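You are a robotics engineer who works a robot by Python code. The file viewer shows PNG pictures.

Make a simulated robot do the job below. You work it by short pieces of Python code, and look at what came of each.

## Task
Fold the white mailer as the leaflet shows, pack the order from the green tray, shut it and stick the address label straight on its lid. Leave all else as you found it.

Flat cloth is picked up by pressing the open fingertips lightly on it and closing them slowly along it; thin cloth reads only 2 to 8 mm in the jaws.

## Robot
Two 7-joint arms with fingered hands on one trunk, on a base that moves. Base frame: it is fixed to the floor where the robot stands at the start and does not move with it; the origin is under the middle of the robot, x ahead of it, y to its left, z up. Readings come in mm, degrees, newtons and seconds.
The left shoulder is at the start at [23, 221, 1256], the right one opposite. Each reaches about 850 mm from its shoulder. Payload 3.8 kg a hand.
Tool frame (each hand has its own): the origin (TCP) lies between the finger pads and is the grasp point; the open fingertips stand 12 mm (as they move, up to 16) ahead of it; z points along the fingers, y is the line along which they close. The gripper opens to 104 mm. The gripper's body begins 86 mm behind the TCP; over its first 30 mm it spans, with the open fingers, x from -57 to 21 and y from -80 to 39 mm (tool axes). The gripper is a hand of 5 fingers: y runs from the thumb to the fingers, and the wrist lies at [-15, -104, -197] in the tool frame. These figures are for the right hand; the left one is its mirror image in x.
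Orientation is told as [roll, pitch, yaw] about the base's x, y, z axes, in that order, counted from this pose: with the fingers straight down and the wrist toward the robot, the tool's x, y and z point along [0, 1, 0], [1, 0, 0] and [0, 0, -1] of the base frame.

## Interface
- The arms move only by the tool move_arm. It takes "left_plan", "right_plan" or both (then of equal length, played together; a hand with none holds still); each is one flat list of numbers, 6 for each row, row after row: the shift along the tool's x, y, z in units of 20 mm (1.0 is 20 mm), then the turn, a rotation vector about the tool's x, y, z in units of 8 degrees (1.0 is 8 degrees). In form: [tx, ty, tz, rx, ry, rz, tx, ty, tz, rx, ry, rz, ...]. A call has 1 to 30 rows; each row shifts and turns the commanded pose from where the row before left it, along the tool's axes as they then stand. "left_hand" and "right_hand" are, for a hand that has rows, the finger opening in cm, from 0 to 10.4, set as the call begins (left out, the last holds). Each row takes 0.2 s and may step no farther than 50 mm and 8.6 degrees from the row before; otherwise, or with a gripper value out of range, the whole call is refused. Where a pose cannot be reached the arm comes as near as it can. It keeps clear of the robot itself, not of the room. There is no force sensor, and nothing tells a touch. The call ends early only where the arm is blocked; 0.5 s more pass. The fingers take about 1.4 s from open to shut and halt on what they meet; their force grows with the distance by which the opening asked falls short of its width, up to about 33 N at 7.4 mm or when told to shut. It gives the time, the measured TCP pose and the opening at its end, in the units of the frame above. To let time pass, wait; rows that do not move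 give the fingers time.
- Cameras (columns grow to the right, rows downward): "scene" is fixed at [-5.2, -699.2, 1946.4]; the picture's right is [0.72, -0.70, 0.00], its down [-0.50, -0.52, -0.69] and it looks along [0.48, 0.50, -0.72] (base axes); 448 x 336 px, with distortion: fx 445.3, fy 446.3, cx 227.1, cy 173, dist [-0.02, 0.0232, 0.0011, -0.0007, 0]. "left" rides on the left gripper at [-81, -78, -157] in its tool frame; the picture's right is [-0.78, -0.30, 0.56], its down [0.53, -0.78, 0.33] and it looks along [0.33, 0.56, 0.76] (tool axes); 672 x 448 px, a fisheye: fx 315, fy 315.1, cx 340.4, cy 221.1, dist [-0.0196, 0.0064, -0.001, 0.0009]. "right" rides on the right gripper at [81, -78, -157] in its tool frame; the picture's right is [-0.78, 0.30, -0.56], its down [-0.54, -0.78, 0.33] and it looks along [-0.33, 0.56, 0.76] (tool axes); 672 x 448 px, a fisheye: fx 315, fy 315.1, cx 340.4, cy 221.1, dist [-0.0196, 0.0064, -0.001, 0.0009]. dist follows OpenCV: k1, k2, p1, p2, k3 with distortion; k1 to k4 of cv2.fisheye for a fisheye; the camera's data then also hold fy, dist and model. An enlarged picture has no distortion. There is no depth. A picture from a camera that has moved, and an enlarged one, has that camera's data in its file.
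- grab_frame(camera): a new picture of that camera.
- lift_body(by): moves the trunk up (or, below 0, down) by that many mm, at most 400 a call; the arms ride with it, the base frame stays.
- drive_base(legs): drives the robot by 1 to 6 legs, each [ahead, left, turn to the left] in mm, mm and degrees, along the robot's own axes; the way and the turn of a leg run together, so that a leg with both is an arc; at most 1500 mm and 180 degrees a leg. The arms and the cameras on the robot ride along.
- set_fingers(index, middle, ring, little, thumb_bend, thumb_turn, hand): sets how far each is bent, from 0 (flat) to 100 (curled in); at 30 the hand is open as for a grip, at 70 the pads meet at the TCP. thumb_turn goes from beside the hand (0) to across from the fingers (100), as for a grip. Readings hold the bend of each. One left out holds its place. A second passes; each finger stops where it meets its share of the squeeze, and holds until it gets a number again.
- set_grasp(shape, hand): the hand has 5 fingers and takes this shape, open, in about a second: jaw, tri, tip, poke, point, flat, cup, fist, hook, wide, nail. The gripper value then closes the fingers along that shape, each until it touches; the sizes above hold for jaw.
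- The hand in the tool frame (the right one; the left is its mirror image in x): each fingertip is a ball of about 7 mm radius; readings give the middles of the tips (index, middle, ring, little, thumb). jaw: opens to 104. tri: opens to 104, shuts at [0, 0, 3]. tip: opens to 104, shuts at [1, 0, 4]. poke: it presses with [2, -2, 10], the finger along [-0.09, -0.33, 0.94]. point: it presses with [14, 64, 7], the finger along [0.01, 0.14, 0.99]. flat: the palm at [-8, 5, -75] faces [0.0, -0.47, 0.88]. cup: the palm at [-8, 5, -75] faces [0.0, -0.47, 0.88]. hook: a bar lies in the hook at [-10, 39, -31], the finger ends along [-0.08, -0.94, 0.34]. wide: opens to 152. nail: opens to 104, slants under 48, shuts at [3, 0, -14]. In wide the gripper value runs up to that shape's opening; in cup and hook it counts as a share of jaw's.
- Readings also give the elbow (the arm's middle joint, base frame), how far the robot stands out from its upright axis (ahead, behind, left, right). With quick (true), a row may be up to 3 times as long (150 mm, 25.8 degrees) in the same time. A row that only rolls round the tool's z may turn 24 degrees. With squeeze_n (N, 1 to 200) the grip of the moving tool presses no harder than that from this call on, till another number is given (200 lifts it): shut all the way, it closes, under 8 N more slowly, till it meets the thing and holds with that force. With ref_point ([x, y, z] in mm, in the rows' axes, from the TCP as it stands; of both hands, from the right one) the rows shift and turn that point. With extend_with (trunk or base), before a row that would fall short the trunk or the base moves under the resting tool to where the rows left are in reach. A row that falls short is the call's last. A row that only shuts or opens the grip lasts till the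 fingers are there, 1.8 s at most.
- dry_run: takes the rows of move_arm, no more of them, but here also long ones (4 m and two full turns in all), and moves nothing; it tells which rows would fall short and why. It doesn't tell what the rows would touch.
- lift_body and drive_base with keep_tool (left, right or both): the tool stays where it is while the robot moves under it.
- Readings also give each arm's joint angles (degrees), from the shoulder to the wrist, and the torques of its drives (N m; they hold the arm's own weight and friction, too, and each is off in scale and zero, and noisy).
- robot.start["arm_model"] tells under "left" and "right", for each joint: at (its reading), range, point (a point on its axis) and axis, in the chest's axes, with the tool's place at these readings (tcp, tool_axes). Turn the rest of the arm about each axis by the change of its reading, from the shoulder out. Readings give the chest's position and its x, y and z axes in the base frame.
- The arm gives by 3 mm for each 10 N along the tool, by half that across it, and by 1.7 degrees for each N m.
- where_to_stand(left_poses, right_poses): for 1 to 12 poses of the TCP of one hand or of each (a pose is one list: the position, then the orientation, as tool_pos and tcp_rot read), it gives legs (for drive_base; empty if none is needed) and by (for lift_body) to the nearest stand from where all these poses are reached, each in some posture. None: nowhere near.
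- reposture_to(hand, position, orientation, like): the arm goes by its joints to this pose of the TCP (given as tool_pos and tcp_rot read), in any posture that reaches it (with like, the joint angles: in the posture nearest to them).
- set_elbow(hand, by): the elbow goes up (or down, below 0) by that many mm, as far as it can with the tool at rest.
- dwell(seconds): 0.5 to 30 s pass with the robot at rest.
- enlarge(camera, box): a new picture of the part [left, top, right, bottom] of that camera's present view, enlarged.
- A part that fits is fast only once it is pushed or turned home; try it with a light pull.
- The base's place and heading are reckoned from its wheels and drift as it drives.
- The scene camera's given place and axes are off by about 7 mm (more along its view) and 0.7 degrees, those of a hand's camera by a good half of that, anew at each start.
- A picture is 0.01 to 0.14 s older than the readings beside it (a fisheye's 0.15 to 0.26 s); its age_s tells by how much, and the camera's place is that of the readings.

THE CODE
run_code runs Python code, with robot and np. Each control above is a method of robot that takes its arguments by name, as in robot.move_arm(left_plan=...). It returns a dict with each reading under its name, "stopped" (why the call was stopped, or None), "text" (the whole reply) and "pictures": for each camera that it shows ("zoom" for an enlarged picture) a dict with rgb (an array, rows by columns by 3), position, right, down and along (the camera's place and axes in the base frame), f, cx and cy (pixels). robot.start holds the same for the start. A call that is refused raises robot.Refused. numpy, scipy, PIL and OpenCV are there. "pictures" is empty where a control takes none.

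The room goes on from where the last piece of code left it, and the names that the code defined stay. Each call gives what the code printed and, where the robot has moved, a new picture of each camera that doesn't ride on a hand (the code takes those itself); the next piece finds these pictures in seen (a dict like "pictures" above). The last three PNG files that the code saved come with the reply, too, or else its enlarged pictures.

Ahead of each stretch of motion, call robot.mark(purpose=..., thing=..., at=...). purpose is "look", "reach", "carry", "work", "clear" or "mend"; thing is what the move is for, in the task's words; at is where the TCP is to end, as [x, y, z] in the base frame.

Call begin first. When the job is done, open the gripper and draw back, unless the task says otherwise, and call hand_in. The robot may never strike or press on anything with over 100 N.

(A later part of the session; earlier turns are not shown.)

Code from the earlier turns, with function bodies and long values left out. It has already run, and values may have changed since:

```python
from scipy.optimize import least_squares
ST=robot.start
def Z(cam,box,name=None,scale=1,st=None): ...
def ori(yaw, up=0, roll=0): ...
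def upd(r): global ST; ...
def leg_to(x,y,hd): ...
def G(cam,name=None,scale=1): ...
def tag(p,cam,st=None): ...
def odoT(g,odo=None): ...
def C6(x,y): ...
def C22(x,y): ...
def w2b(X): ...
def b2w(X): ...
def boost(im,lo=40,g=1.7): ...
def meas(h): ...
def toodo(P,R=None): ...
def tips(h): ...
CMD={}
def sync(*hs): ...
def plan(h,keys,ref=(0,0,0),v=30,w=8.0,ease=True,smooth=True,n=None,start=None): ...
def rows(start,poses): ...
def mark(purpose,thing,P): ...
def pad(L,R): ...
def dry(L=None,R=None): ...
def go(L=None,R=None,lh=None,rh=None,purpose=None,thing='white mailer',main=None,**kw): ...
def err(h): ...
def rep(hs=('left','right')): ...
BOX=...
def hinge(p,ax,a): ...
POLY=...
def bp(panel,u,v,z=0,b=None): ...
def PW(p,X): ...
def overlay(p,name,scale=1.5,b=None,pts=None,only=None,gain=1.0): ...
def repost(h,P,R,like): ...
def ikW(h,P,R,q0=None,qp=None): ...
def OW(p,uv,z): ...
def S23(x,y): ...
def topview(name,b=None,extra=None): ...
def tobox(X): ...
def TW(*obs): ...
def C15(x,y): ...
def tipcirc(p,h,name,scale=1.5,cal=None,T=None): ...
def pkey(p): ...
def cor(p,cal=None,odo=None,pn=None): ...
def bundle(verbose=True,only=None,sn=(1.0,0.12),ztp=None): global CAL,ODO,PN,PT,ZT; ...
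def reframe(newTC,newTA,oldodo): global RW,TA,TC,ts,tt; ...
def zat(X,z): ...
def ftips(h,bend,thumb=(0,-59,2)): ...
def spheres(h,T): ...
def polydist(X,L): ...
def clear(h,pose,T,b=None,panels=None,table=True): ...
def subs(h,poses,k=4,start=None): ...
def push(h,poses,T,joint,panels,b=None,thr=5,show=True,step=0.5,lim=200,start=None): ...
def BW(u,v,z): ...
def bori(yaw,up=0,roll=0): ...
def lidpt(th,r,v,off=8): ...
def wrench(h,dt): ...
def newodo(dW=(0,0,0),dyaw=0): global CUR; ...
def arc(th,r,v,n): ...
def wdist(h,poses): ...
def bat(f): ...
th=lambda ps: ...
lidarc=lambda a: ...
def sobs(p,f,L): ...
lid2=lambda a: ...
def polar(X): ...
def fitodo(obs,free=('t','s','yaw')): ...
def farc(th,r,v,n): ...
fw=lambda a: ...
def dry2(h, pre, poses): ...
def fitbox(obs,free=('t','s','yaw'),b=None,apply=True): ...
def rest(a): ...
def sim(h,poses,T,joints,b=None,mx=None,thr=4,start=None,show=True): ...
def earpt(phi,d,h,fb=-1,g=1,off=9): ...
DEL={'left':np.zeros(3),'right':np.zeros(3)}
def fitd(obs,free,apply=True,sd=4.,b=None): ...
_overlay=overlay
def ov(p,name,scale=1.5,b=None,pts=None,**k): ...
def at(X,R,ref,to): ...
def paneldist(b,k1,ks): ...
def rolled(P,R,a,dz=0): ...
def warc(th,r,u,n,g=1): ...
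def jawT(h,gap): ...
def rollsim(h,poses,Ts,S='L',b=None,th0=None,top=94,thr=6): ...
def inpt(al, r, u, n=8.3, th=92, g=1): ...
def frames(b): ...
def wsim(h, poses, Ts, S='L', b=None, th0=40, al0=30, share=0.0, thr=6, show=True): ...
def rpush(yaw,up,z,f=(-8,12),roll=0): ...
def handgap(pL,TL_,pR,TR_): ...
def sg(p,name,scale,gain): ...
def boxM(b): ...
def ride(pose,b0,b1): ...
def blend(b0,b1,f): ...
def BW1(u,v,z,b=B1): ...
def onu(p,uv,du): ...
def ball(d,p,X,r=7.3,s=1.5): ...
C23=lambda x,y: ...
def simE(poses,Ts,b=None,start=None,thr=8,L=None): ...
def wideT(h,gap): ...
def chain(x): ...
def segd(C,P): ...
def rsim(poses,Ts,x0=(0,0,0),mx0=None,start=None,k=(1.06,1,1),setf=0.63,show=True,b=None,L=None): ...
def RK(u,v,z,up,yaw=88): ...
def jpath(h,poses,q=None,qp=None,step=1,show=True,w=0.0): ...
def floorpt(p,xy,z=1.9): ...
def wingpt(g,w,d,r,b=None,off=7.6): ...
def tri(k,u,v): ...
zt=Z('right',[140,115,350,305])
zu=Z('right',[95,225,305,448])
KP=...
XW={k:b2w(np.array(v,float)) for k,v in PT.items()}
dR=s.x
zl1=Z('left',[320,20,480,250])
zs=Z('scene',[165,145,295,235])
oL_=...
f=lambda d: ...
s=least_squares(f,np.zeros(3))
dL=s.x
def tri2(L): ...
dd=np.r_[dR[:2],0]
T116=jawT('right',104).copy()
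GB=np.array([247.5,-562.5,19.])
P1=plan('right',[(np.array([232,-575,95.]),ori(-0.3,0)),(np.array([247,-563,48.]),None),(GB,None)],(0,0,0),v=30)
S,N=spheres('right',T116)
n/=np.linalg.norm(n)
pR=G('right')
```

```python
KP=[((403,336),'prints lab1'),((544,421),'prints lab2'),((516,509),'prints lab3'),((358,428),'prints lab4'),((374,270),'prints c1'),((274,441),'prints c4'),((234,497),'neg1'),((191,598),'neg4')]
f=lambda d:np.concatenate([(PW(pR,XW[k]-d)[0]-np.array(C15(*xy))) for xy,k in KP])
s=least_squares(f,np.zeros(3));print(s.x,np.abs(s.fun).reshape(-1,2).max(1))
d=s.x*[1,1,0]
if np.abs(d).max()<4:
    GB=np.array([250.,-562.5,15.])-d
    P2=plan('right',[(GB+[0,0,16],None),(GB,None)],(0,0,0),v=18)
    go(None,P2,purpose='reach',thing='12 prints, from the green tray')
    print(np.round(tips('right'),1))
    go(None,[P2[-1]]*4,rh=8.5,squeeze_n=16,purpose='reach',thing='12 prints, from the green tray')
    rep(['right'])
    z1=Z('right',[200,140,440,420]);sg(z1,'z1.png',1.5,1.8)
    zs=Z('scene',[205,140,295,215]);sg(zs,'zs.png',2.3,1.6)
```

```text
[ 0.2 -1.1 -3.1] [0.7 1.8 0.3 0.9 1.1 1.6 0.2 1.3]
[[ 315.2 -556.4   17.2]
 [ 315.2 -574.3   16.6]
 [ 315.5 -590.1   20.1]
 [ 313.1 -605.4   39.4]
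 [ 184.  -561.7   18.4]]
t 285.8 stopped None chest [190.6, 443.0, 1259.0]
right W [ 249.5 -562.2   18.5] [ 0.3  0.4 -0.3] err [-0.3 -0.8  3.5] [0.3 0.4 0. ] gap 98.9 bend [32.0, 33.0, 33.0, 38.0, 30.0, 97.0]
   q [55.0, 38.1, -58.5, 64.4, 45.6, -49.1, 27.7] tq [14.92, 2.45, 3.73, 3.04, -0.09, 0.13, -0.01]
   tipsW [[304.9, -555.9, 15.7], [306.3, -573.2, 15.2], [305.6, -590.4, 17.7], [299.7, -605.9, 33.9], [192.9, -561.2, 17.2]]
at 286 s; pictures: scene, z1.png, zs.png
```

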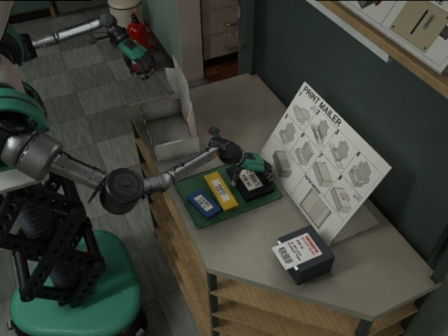

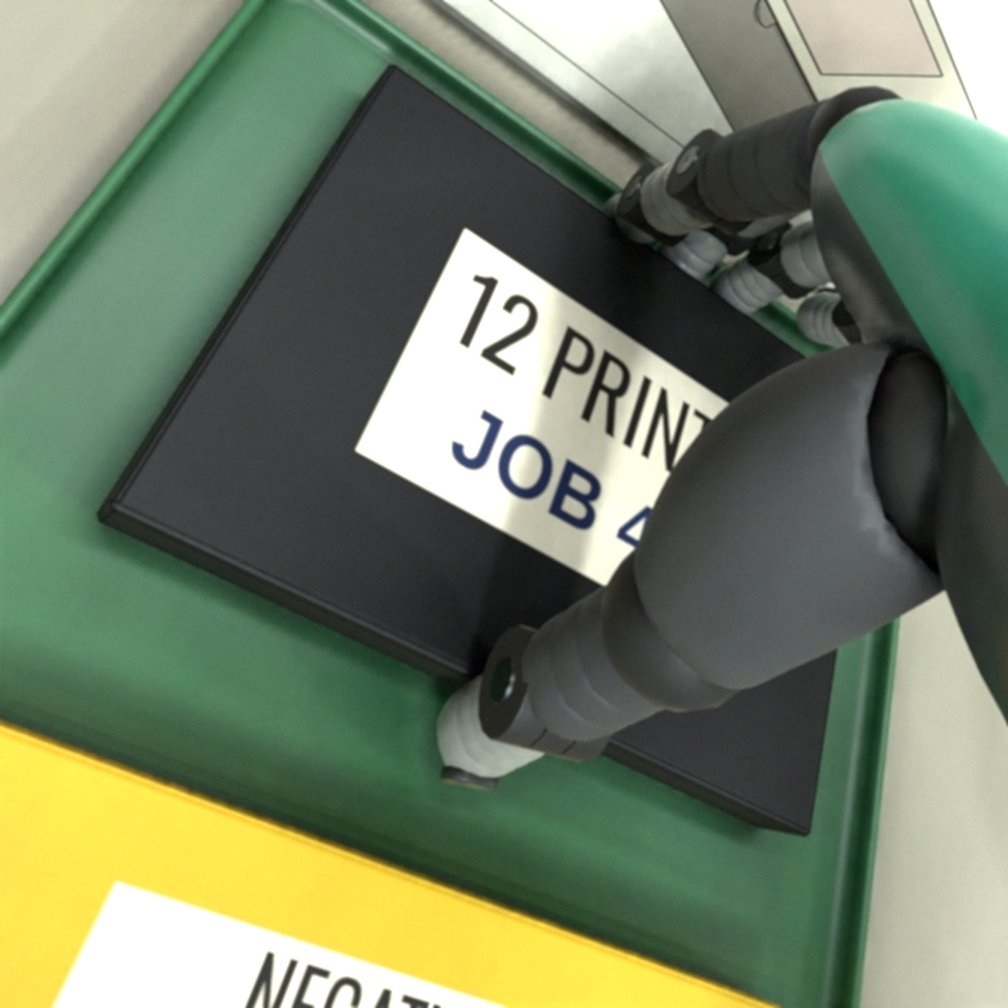

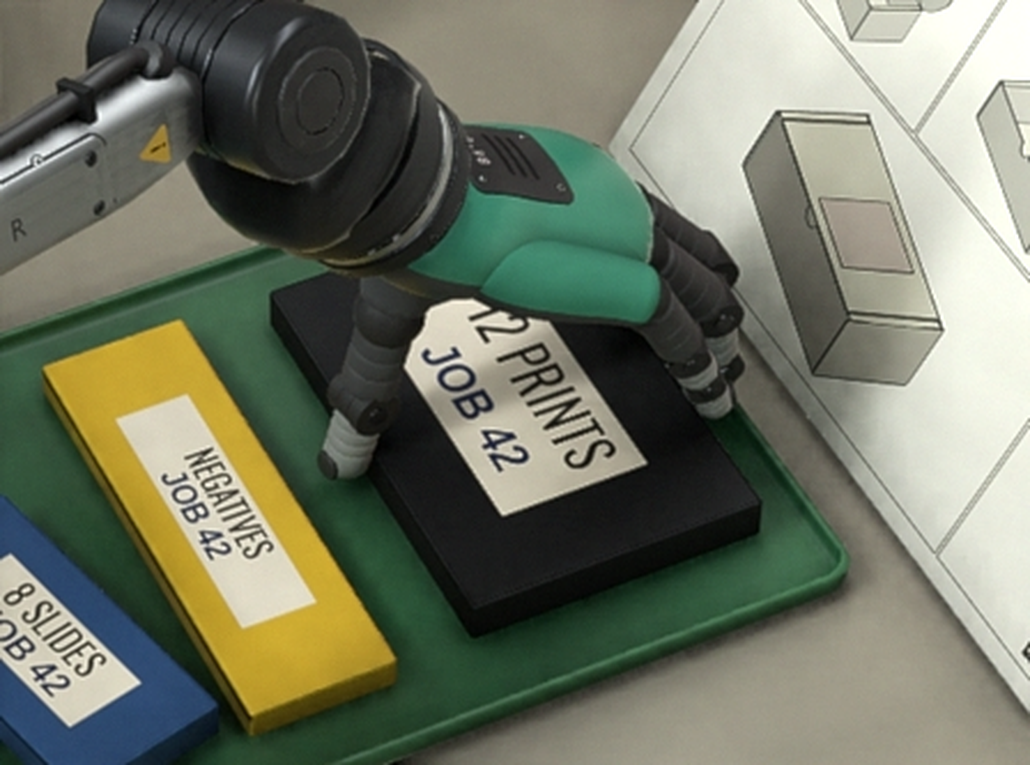

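```python
TG=np.array(ST['right_fingertips'])
ITM=np.array([[x,y,z] for x in (-80,70) for y in (-50,50) for z in (-2,12)],float)
def itemclear(ps,pts,b=None):
    # distance of an item's edges (tool frame corner list) to the panels
    E=[];n=len(pts)
    for i in range(n):
        for j in range(i):
            if (np.abs(pts[i]-pts[j])>1e-6).sum()==1: E+=[pts[i]*(1-f)+pts[j]*f for f in np.linspace(0,1,25)]
    X=ps[0]+np.array(E)@ps[1].T;F=frames(b or BOX);o={}
    for k in POLY: o[k]=round(float(polydist((X-F[k][:3,3])@F[k][:3,:3],POLY[k]).min()-1),1)
    return o
g0=CMD['right'][0]
keys=[(g0+[-2,0,22],None),(g0+[-40,15,70],None),(BW(-42,-215,104),bori(2,0)),(BW(-58,-110,106),bori(0,0)),(BW(-48,-30,104),None),(BW(-13,5,100),None)]
P3=plan('right',keys,(0,0,0),v=36)
TLw=np.array(ST['left_fingertips'])
for ps in P3:
    print(np.round(tobox(ps[0])),{k:v[:2] for k,v in clear('right',ps,TG).items() if v[0]<15},{k:v for k,v in itemclear(ps,ITM).items() if v<14},handgap(CMD['left'],TLw,ps,TG)[0])
r=dry(None,P3)
```

```text
[ 189. -304.   35.] {} {} 389
[ 174. -300.   66.] {} {} 386
[ 146. -292.   86.] {} {} 376
[ 112. -284.   92.] {} {} 362
[  78. -276.   96.] {} {} 351
[  43. -266.   98.] {} {} 341
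[  10. -255.  101.] {} {} 332
[ -22. -239.  102.] {} {} 321
[ -42. -211.  104.] {} {} 299
[ -48. -176.  105.] {} {} 268
[ -54. -141.  106.] {} {} 239
[ -58. -105.  106.] {} {} 207
[-57. -70. 105.] {} {} 175
[-49. -35. 104.] {} {} 142
[-29.  -6. 102.] {} {} 109
[-13.   5. 100.] {'lid': (7.9, 'middle')} {} 93
dry 16 rows: every row is in reach
right fingertips at the last pose, as now bent (base frame): [[733.0, 315.0, 948.0], [726.0, 300.0, 948.0], [718.0, 284.0, 951.0], [706.0, 274.0, 967.0], [629.0, 359.0, 949.0]]
at 286 s; pictures: scene
```

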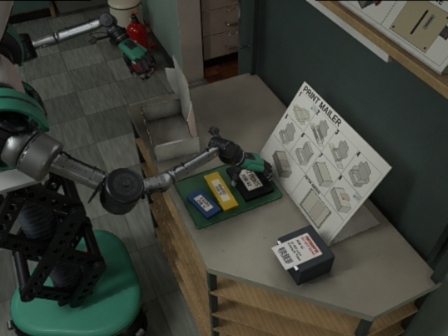

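```python
go(None,P3[:2],purpose='carry',thing='12 prints, into the mailer')
g=ST['right_finger_gap'];print(g)
if g>94:
    go(None,P3[2:],purpose='carry',thing='12 prints, into the mailer')
rep(['right'])
pR=G('right');ov(pR,'r.png',1.5,gain=1.4);pL=G('left');ov(pL,'l.png',1.5,gain=1.3)
zs=Z('scene',[125,50,235,170]);ov(zs,'zs.png',2.3,gain=1.4)
```

```text
95.0
t 290.2 stopped None chest [191.1, 443.5, 1258.8]
right W [  82.2 -230.6   97.8] [ 0.   0.2 -6.6] err [-1.   0.9 -2.2] [0.  0.2 0.1] gap 95.9 bend [32.0, 32.0, 33.0, 38.0, 32.0, 98.0]
   q [55.8, 12.0, -70.0, 96.6, 18.2, -95.1, 75.3] tq [14.87, -2.8, 5.49, 5.48, -1.0, 0.15, 0.11]
   tipsW [[139.4, -230.9, 95.1], [136.7, -249.0, 93.4], [134.6, -263.8, 97.0], [127.2, -279.1, 112.0], [26.5, -224.4, 95.4]]
at 290 s; pictures: scene, r.png, l.png, zs.png
```

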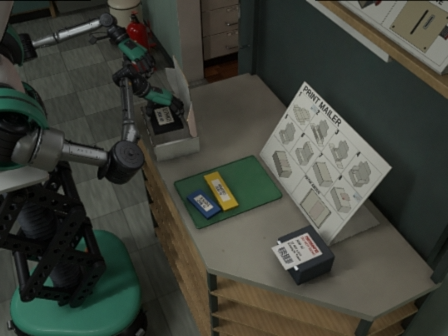

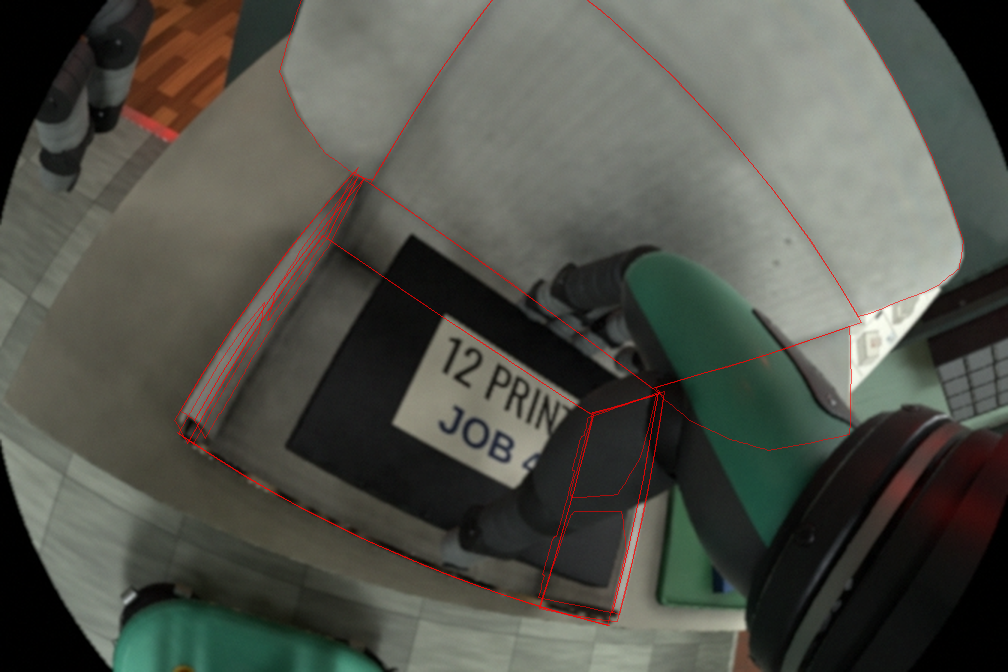

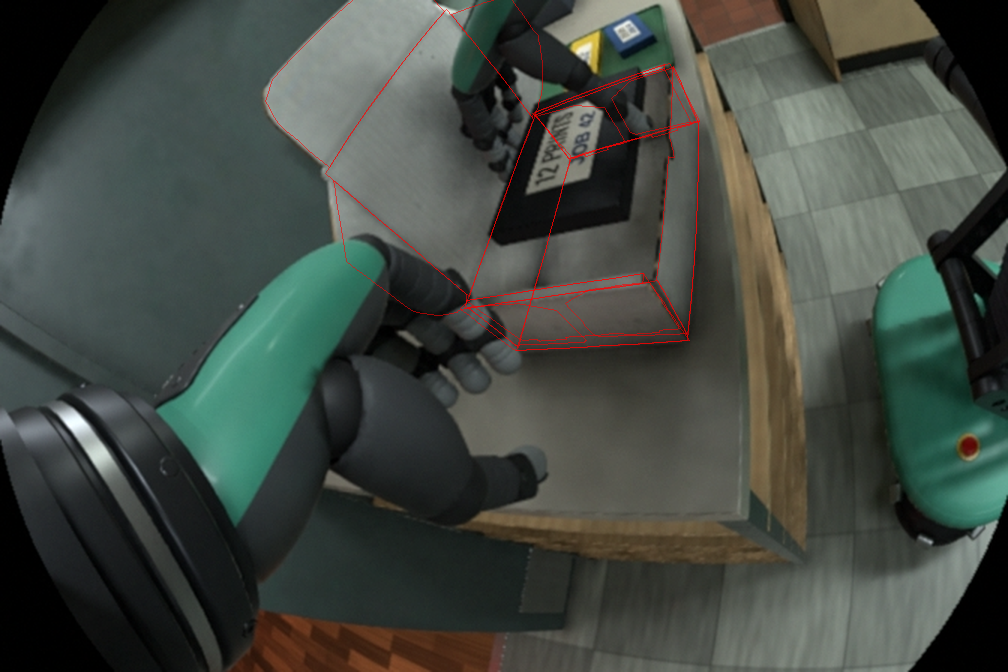

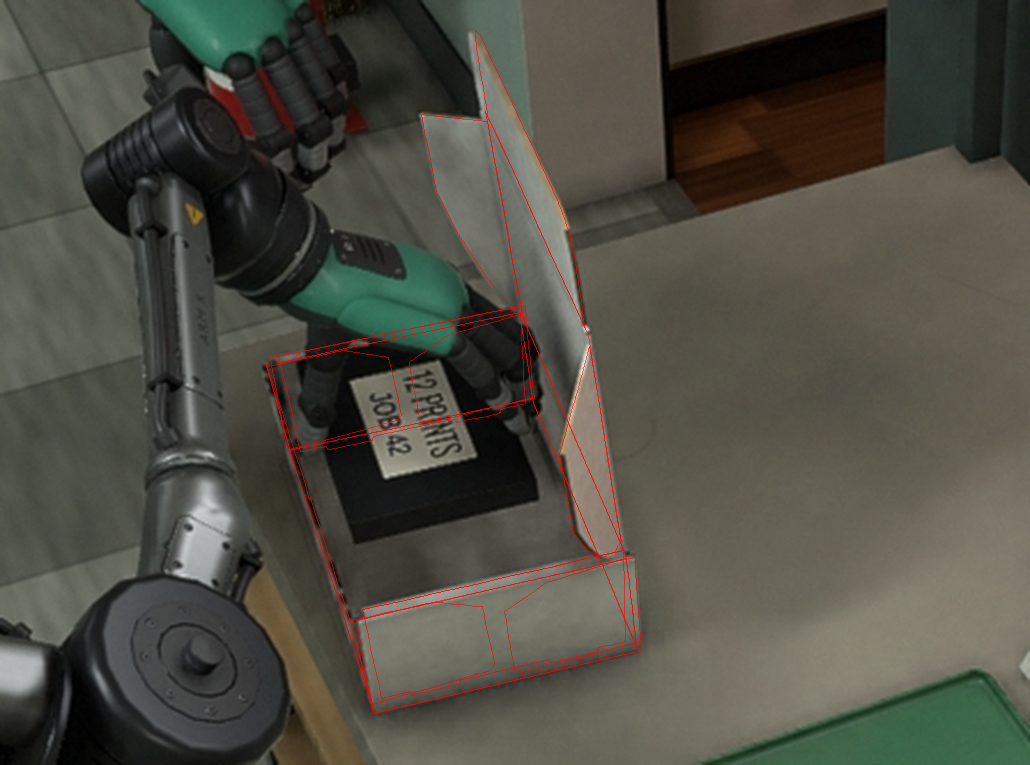

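```python
P4=plan('right',[(BW(-7,5,80),None),(BW(-6,5,45),None),(BW(-6,5,14),None)],(0,0,0),v=20)
go(None,P4,purpose='carry',thing='12 prints, into the mailer')
rep(['right'])
go(None,[P4[-1]]*2,rh=10.7,purpose='clear',thing='12 prints')
print(ST['right_finger_gap'],np.round(tobox(tips('right')),1))
pR=G('right');ov(pR,'r.png',1.5,gain=1.6);pL=G('left');ov(pL,'l.png',1.5,gain=1.3)
```

```text
t 291.9 stopped None chest [190.6, 443.7, 1259.1]
right W [  92.7 -230.5   18.3] [ 0.3  0.3 -6.5] err [2.6 1.8 4.3] [0.3 0.3 0.2] gap 96.0 bend [32.0, 32.0, 33.0, 38.0, 32.0, 98.0]
   q [51.6, 11.4, -74.9, 87.1, 14.0, -83.7, 78.0] tq [11.21, -3.28, 2.79, 3.84, -0.13, -0.17, -0.04]
   tipsW [[149.9, -230.7, 15.6], [147.4, -247.3, 14.2], [145.2, -263.6, 17.3], [137.8, -279.1, 32.2], [36.7, -223.8, 16.6]]
103.9 [[ 58.7  12.9  15.1]
 [ 57.   -4.7  12.9]
 [ 56.3 -20.3  16.8]
 [ 50.5 -37.   33.2]
 [-65.1   6.4  15.7]]
at 293 s; pictures: scene, r.png, l.png
```

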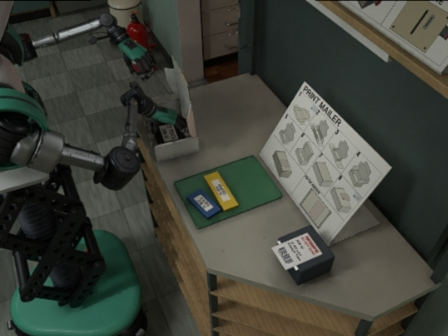

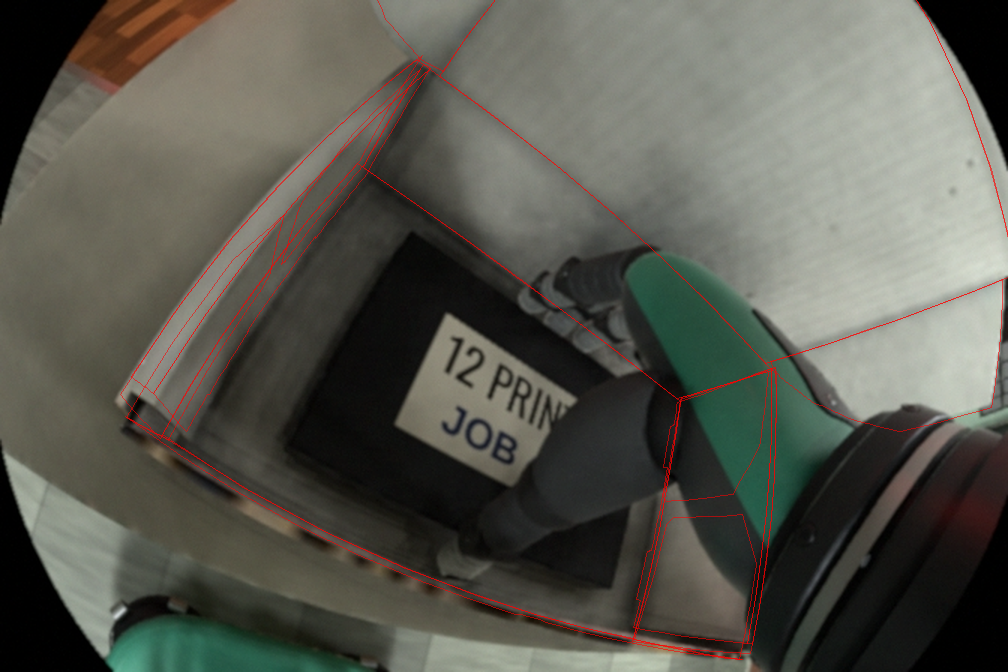

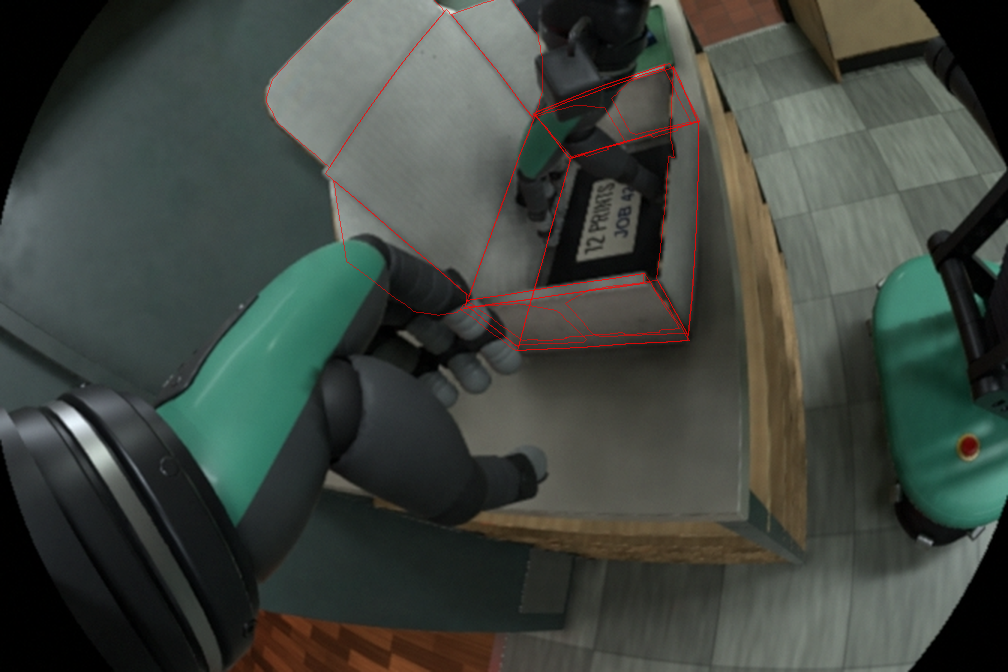

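```python
T64=jawT('right',64)
Q1=plan('right',[(BW(-7,5,42),None)],(0,0,0),v=15,ease=False)
GY=np.array([145.5,-562.,13.5])
keys=[(BW(-12,2,80),None),(BW(-32,-25,102),None),(BW(-42,-120,104),None),(BW(-5,-240,92),ori(-2,-1)),(GY+[-3,6,50],ori(0,-1.5)),(GY+[0,0,28],None)]
Q2=plan('right',keys,(0,0,0),v=38,start=Q1[-1])
for i,ps in enumerate(Q2):
    T=jawT('right',max(64,104-14*i));print(np.round(tobox(ps[0])),{k:v[:2] for k,v in clear('right',ps,T).items() if v[0]<12},end='; ')
r=dry(None,Q1+Q2)
go(None,Q1,purpose='clear',thing='12 prints')
go(None,Q2,rh=6.3,purpose='reach',thing='negatives, from the green tray')
rep(['right'])
pR=G('right');sg(pR,'r.png',1.5,1.4)
```

```text
[-8.  4. 62.] {'F': (1.8, 'thumb'), 'B': (11.2, 'middle'), 'lid': (6.0, 'middle')}; [-21.  -7.  93.] {'F': (11.6, 'thumb')}; [-36. -38. 103.] {}; [-42. -74. 104.] {}; [ -42. -111.  104.] {}; [ -37. -147.  103.] {'wR': (4.0, 'middle')}; [ -27. -183.  100.] {'wR': (11.3, 'index')}; [ -15. -217.   96.] {}; [   2. -249.   90.] {}; [  29. -273.   85.] {}; [  60. -293.   78.] {}; [  85. -312.   61.] {}; [  88. -316.   42.] {}; dry 15 rows: every row is in reach
right fingertips at the last pose, as now bent (base frame): [[692.0, -13.0, 893.0], [684.0, -29.0, 891.0], [679.0, -44.0, 895.0], [668.0, -57.0, 911.0], [573.0, 22.0, 890.0]]
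t 297.3 stopped None chest [191.5, 443.2, 1257.5]
right W [ 143.9 -561.5   38.6] [ 0.  -1.5 -0.2] err [-1.6  0.5 -2.9] [ 0.   0.  -0.2] gap 61.6 bend [46.0, 46.0, 46.0, 46.0, 47.0, 99.0]
   q [45.6, 59.7, -60.2, 99.9, 38.4, -52.7, 47.8] tq [12.38, 6.1, 6.9, 3.05, -0.57, 0.33, 0.11]
   tipsW [[182.6, -555.2, 35.1], [182.9, -572.5, 36.0], [182.9, -588.3, 40.4], [184.4, -603.5, 52.7], [104.5, -562.4, 34.8]]
at 297 s; pictures: scene, r.png
```

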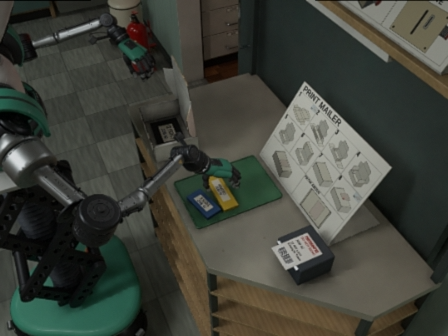

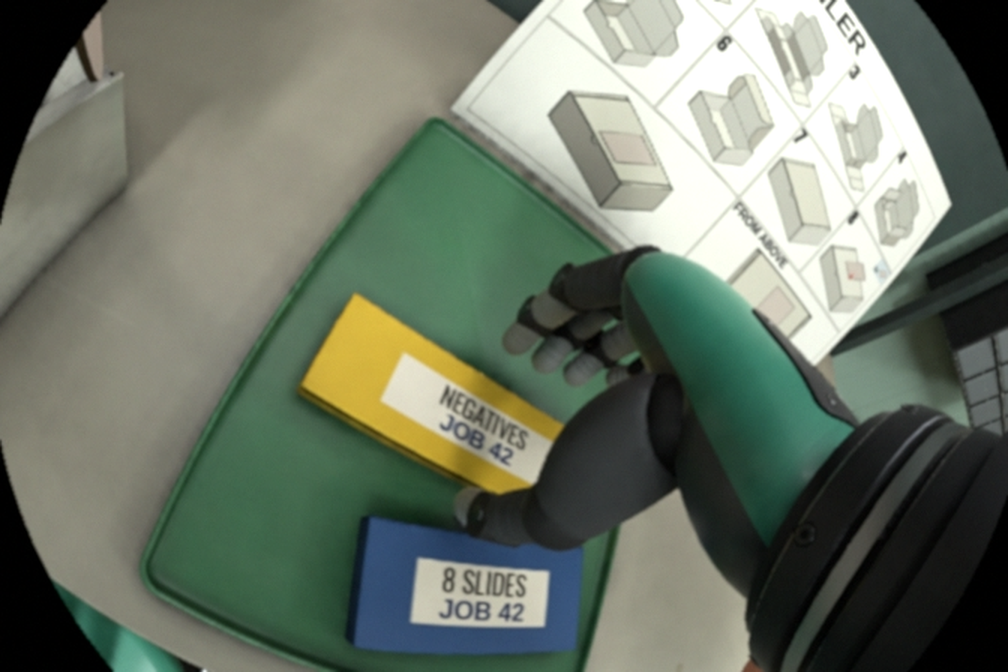

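```python
import inspect
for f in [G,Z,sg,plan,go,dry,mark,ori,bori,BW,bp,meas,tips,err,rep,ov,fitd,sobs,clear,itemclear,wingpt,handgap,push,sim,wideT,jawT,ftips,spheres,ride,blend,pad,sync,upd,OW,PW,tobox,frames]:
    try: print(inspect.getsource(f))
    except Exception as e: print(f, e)
print(BOX); print(POLY)
```

```text
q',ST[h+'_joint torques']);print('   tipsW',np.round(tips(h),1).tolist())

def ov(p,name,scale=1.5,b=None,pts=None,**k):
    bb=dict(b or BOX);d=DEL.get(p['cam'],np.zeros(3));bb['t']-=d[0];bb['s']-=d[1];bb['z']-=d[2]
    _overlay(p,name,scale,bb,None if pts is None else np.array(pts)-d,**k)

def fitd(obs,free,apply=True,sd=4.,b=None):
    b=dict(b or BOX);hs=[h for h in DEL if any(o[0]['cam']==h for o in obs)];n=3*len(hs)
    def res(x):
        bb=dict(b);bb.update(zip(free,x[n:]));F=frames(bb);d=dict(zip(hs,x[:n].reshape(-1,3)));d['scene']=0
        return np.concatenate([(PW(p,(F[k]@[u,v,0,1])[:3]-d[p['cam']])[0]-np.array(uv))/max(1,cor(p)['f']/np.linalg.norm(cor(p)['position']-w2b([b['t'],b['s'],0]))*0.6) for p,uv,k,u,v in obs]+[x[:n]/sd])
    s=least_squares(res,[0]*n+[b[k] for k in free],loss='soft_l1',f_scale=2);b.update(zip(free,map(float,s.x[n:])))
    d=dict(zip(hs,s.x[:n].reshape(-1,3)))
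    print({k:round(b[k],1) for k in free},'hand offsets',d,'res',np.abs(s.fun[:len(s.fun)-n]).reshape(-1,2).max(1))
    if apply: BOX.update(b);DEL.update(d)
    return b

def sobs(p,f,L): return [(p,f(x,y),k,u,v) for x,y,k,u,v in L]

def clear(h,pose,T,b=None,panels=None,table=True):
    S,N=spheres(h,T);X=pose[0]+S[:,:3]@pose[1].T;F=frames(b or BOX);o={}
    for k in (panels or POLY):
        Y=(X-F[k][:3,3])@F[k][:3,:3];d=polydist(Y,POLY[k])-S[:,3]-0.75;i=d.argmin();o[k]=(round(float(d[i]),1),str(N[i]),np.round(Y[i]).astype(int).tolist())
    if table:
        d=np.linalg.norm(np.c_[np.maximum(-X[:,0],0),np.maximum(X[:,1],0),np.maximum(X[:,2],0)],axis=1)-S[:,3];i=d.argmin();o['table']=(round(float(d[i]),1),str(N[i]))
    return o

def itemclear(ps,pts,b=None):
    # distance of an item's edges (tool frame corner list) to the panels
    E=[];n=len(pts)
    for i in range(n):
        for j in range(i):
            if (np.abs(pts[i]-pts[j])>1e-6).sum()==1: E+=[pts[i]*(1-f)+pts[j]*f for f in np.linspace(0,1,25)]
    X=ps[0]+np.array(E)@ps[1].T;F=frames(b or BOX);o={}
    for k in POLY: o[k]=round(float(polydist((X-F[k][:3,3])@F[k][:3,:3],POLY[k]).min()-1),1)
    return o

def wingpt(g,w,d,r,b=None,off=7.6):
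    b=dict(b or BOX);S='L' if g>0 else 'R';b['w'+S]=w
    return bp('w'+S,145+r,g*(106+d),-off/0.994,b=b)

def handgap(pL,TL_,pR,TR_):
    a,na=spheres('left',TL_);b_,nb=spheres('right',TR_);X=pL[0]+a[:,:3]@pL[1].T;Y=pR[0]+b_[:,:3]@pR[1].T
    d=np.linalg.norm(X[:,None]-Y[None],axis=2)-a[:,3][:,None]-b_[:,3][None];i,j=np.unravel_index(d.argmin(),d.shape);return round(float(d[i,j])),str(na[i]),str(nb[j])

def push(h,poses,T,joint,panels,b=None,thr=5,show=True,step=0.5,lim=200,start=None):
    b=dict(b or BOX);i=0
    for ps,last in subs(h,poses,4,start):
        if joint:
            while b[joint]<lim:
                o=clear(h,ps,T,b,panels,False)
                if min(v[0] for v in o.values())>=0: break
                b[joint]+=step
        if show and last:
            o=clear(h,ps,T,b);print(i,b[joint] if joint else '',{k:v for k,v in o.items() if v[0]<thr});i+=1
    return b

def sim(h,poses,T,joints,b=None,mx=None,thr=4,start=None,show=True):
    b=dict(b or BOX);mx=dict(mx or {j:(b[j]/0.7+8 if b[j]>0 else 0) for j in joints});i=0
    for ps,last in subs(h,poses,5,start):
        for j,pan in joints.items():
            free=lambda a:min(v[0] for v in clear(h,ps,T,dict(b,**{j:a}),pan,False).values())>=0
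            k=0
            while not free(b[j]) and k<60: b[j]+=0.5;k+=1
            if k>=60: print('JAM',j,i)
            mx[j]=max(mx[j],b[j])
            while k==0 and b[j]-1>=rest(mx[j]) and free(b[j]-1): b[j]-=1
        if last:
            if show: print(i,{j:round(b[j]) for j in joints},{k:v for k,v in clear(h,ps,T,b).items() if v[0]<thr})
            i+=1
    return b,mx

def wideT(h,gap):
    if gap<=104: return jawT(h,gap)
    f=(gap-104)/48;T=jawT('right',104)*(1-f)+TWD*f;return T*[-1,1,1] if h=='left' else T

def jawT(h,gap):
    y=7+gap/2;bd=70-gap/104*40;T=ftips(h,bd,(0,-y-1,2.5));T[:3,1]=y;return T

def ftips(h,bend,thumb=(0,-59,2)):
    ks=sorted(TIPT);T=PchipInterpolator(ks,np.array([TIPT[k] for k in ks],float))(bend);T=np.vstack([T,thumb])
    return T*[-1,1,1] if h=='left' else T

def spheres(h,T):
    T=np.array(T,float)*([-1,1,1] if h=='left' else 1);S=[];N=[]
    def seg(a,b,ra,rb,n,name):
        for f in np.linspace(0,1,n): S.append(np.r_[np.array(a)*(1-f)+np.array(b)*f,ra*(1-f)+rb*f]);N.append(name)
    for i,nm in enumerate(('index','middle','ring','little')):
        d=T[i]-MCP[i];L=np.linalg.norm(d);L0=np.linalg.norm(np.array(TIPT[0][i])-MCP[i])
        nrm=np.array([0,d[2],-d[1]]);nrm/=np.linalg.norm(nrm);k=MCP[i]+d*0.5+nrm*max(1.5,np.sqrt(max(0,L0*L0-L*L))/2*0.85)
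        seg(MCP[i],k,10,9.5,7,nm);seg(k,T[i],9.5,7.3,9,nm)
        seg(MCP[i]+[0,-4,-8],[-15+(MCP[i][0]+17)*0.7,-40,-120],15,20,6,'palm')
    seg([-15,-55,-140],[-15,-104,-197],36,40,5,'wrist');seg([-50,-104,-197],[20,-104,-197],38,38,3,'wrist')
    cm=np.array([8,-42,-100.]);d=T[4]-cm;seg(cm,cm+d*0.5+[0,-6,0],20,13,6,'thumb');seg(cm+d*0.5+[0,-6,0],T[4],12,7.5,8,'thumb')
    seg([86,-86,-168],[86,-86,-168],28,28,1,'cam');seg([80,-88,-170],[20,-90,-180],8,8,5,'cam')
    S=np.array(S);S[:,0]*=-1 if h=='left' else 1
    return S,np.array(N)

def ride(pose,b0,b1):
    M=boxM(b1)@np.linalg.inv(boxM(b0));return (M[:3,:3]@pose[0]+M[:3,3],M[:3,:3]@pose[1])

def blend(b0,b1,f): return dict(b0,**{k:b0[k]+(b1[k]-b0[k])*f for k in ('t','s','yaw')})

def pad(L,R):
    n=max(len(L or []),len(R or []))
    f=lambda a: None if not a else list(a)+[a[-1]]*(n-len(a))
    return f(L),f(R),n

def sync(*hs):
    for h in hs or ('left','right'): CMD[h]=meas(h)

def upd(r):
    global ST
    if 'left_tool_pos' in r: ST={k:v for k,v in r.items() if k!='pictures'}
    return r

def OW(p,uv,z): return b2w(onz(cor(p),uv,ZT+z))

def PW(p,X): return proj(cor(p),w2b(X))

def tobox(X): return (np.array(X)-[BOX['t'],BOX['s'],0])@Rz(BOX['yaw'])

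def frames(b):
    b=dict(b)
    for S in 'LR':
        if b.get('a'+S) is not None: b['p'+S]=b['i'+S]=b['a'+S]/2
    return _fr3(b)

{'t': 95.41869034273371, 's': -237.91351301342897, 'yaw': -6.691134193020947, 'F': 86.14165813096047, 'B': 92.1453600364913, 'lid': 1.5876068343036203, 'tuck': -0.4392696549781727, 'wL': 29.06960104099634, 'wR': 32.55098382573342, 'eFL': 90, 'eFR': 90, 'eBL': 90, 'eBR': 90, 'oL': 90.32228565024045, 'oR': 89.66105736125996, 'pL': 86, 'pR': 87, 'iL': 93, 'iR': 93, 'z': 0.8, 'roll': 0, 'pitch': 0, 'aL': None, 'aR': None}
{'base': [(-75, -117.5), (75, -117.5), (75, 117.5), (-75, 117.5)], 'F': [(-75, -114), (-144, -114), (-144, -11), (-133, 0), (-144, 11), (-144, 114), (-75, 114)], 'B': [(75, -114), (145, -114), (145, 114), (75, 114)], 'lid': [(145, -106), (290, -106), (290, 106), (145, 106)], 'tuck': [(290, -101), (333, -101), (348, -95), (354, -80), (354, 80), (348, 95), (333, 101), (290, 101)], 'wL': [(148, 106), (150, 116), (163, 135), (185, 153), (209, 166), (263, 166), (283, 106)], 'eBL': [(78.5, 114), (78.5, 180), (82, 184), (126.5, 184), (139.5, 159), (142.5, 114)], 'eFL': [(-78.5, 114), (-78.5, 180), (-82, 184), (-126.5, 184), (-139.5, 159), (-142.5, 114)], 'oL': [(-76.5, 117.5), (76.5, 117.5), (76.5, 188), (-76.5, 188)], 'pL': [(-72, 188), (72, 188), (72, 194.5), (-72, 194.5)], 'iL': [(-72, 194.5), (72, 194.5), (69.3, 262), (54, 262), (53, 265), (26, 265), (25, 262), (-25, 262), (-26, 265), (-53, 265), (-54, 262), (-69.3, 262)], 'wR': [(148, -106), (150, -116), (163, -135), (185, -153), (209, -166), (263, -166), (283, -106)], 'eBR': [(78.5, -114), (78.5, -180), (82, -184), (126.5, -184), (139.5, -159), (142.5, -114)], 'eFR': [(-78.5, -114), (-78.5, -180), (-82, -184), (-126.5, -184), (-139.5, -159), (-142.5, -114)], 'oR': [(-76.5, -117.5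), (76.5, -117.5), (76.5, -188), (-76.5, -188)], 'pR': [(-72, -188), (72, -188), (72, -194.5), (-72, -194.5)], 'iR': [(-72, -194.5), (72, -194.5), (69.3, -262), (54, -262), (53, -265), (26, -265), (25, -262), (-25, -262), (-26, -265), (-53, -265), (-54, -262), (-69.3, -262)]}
at 297 s; pictures: none, as the robot has not moved
```

```python
pR=G('right','a_r',1.5);pL=G('left','a_l',1.5);pS=G('scene','a_s',2)
print(CMD['right'][0],meas('right')[0]);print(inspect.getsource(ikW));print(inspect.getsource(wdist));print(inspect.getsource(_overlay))
```

```text
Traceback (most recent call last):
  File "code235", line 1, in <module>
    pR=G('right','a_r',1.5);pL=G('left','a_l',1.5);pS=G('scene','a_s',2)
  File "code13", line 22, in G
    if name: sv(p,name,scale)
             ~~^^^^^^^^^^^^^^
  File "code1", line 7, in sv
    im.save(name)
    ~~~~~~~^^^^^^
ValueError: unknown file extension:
at 297 s; pictures: none, as the robot has not moved
```

```python
pR=G('right','a_r.png',1.5);pL=G('left','a_l.png',1.5);pS=G('scene','a_s.png',2)
print(CMD['right'][0],meas('right')[0])
```

```text
[ 145.5 -562.    41.5] [ 143.9 -561.5   38.6]
at 297 s; pictures: a_r.png, a_l.png, a_s.png
```

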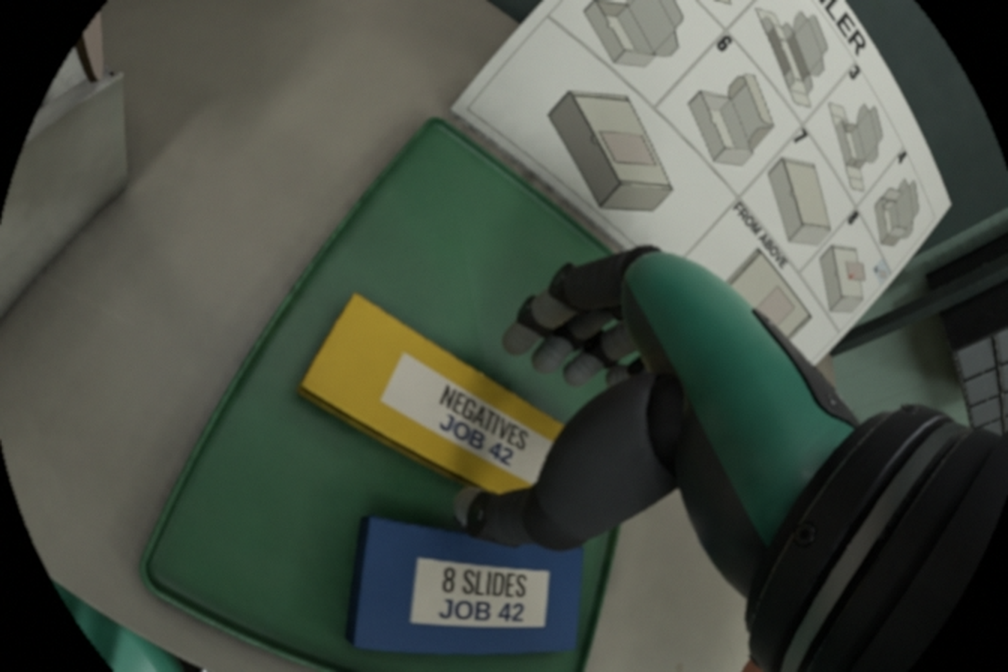

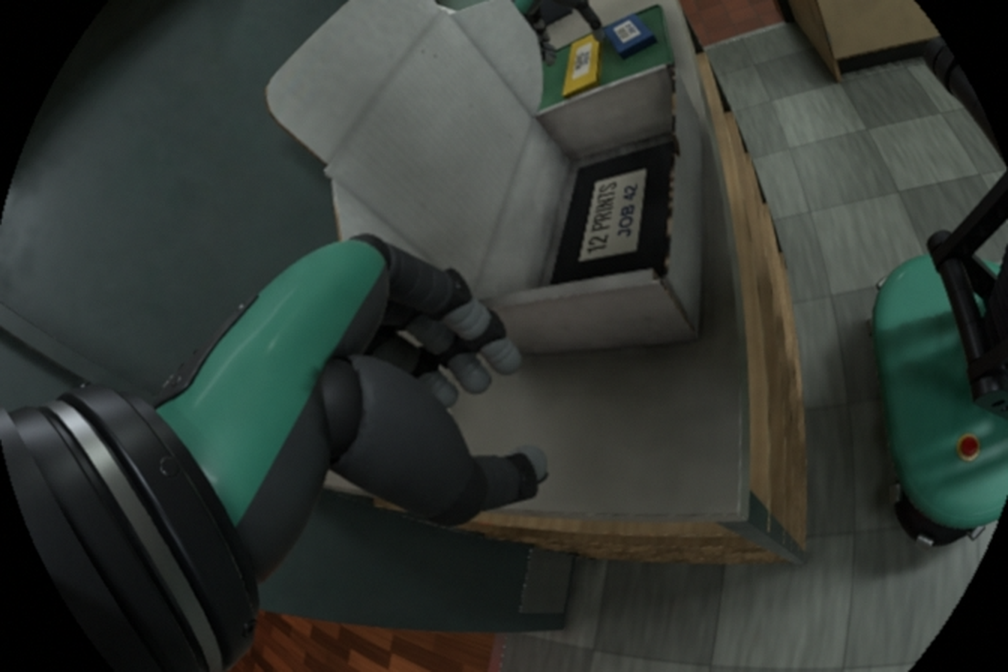

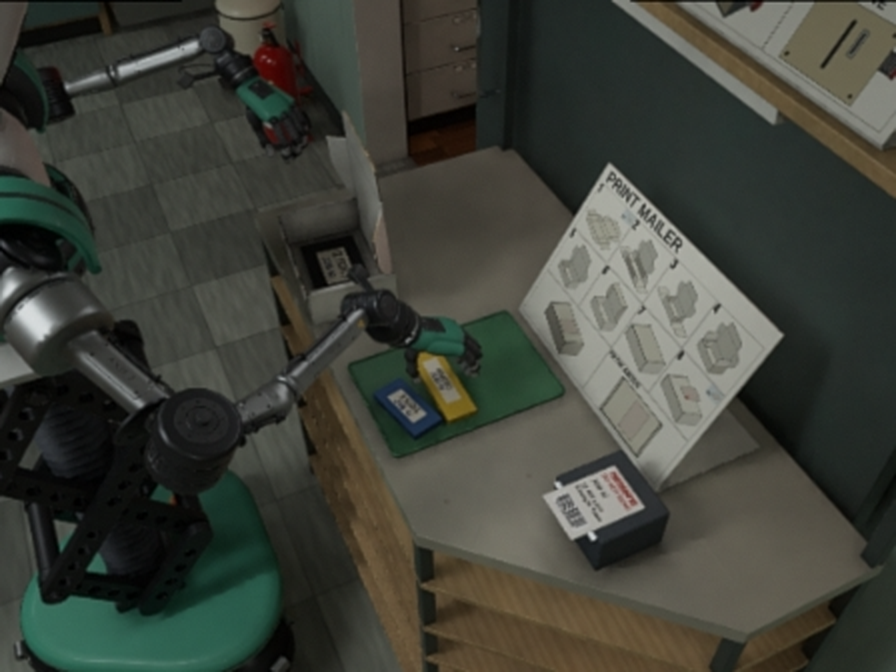

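```python
rep(('right',))
f=C15
Y=[OW(pR,C15(*x),13.8)[0] for x in [(355,293),(302,386),(520,487),(563,425)]];print(np.array(Y))
Bq=[OW(pR,C15(*x),15)[0] for x in [(370,518),(355,649),(578,650),(585,550)]];print(np.array(Bq))
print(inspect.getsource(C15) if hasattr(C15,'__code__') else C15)
pz=Z('scene',[170,160,260,230],'a_z.png',1.5);print(pz['rgb'].shape)
print(DEL)
```

```text
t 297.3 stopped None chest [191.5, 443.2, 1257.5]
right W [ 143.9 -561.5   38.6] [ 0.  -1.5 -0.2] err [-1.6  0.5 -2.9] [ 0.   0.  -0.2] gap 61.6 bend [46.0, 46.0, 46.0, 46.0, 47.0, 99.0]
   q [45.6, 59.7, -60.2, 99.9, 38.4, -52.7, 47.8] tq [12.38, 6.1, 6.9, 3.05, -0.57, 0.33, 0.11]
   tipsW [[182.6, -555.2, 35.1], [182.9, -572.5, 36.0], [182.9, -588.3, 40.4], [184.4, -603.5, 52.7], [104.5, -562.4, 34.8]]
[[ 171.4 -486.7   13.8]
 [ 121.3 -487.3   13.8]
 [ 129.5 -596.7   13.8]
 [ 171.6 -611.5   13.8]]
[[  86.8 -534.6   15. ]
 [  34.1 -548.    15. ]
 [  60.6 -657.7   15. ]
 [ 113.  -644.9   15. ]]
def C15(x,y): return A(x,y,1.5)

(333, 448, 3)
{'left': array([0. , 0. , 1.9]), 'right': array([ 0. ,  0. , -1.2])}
at 297 s; pictures: a_z.png
```

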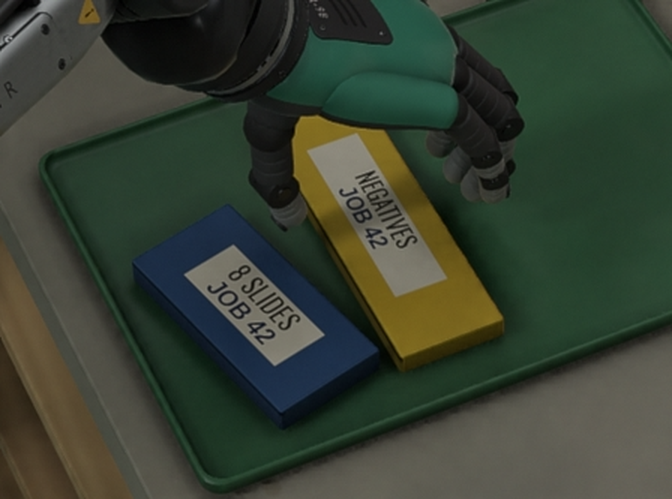

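```python
GY=np.array([146.5,-562,15.0])
R=plan('right',[(GY,None)],v=12)
go(R=R,purpose='reach',thing='yellow NEGATIVES sleeve')
rep(('right',))
go(R=[CMD['right']],rh=0,squeeze_n=16)
rep(('right',))
pR=G('right','a_r.png',1.5);pz=Z('scene',[170,160,260,230],'a_z.png',1.5)
```

```text
t 298.5 stopped None chest [191.5, 443.2, 1257.5]
right W [ 144.8 -561.5   15.9] [-0.1 -1.7 -0.1] err [-1.7  0.5  0.9] [-0.1 -0.2 -0.1] gap 61.6 bend [46.0, 46.0, 46.0, 46.0, 47.0, 100.0]
   q [44.0, 57.9, -60.8, 96.9, 36.2, -50.3, 48.3] tq [12.8, 4.9, 6.45, 2.6, -0.37, 0.35, 0.01]
   tipsW [[183.4, -555.2, 12.6], [183.8, -572.5, 13.5], [183.8, -588.3, 17.9], [185.3, -603.5, 30.2], [105.4, -562.5, 12.0]]
t 300.0 stopped None chest [191.5, 443.2, 1257.5]
right W [ 145.1 -561.7   15.8] [ 0.  -1.5 -0.2] err [-1.4  0.3  0.8] [ 0.  -0.  -0.2] gap 43.4 bend [54.0, 54.0, 55.0, 59.0, 55.0, 100.0]
   q [44.0, 57.8, -60.8, 96.8, 36.2, -50.3, 48.2] tq [12.78, 4.95, 6.31, 2.89, -0.38, 0.22, 0.07]
   tipsW [[173.7, -555.9, 12.4], [173.0, -572.9, 12.3], [173.1, -589.0, 16.8], [169.9, -603.5, 28.7], [114.2, -560.3, 12.7]]
at 300 s; pictures: scene, a_r.png, a_z.png
```

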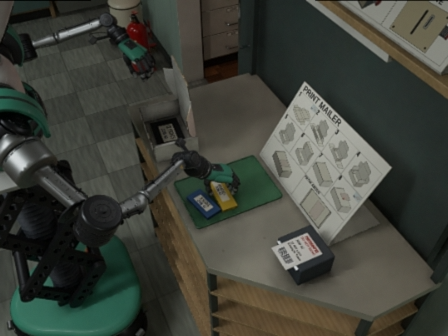

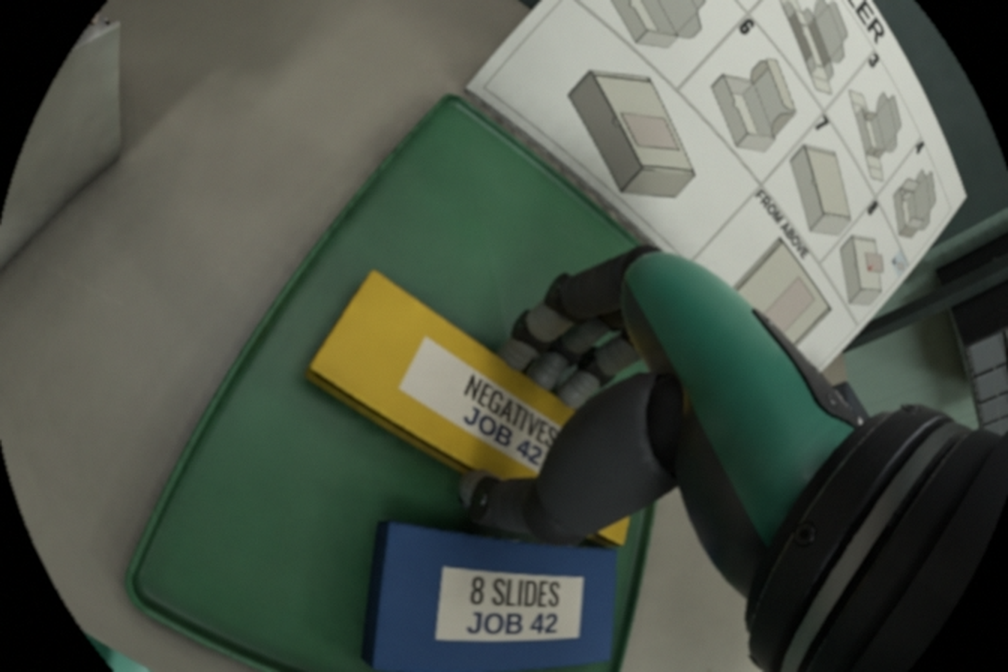

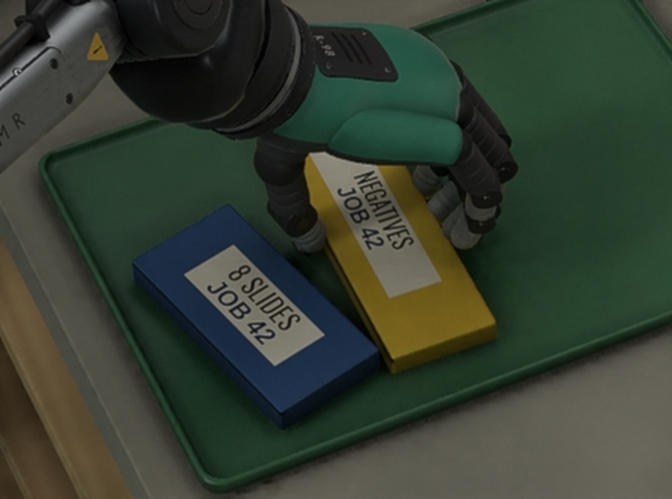

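```python
pL=G('left');ov(pL,'a_l.png',1.5,gain=1.3)
Tg=np.array(ST['right_fingertips']);print(Tg)
Pm,Rm=meas('right')
cs=np.array([[t,s,z] for t in (119,169) for s in (-487,-647) for z in (4.5,13.8)],float)
YC=(cs-Pm)@ori(0,0)   # tool frame
print(YC)
Rb=bori(0,-1.5)
keys=[(GY+[0,2,45],None),(BW(-30,-250,100),ori(-2,-1.5)),(BW(-54,-190,106),ori(-4,-1.5)),(BW(-58,-110,106),Rb),(BW(-46,-30,104),Rb),(BW(-16,3,98),Rb),(BW(-8,5,70),Rb),(BW(-8,5,42),Rb)]
R=plan('right',keys,v=32)
for i,ps in enumerate(R):
    o=clear('right',ps,Tg);c=itemclear(ps,YC)
    print(i,tobox(ps[0]),{k:v[:2] for k,v in o.items() if v[0]<12},{k:v for k,v in c.items() if v<15})
dry(R=R);print([handgap(CMD['left'],jawT('left',32),ps,Tg) for ps in R[-8:]])
```

```text
[[  5.8  28.5   4.2]
 [-11.2  27.9   4.3]
 [-27.3  28.1  -0.2]
 [-41.8  25.3 -12.2]
 [  1.3 -30.9   2.3]]
[[ 74.7 -26.1  11.3]
 [ 74.7 -26.1   2. ]
 [-85.3 -26.1  11.3]
 [-85.3 -26.1   2. ]
 [ 74.7  23.9  11.3]
 [ 74.7  23.9   2. ]
 [-85.3  23.9  11.3]
 [-85.3  23.9   2. ]]
0 [  88.5 -315.7   31.7] {} {}
1 [  88.  -313.6   62. ] {} {}
2 [  65.2 -303.8   78.1] {} {}
3 [  38.1 -292.5   86. ] {} {}
4 [  11.2 -279.6   91.8] {} {}
5 [ -14.3 -263.9   96.6] {} {}
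6 [ -34.1 -241.6  101.2] {} {}
7 [ -47.1 -214.4  104.7] {} {}
8 [ -54.1 -185.   106. ] {} {}
9 [ -56.5 -154.7  106. ] {} {}
10 [ -57.5 -124.3  106. ] {} {}
11 [-57.4 -93.9 105.9] {} {}
12 [-54.3 -63.7 105.3] {} {}
13 [-47.3 -34.2 104.2] {} {}
14 [-30.8  -9.1 102.1] {} {}
15 [-11.1   4.2  88.8] {} {}
16 [-8.   5.  58.7] {} {}
17 [-8.  5. 42.] {} {}
dry 18 rows: every row is in reach
right fingertips at the last pose, as now bent (base frame): [[713.0, 325.0, 890.0], [705.0, 310.0, 890.0], [698.0, 294.0, 894.0], [689.0, 283.0, 905.0], [657.0, 346.0, 889.0]]
[(226, 'palm', 'cam'), (198, 'palm', 'cam'), (170, 'palm', 'cam'), (142, 'palm', 'cam'), (113, 'palm', 'cam'), (89, 'palm', 'cam'), (80, 'palm', 'cam'), (76, 'index', 'cam')]
at 300 s; pictures: scene, a_l.png
```

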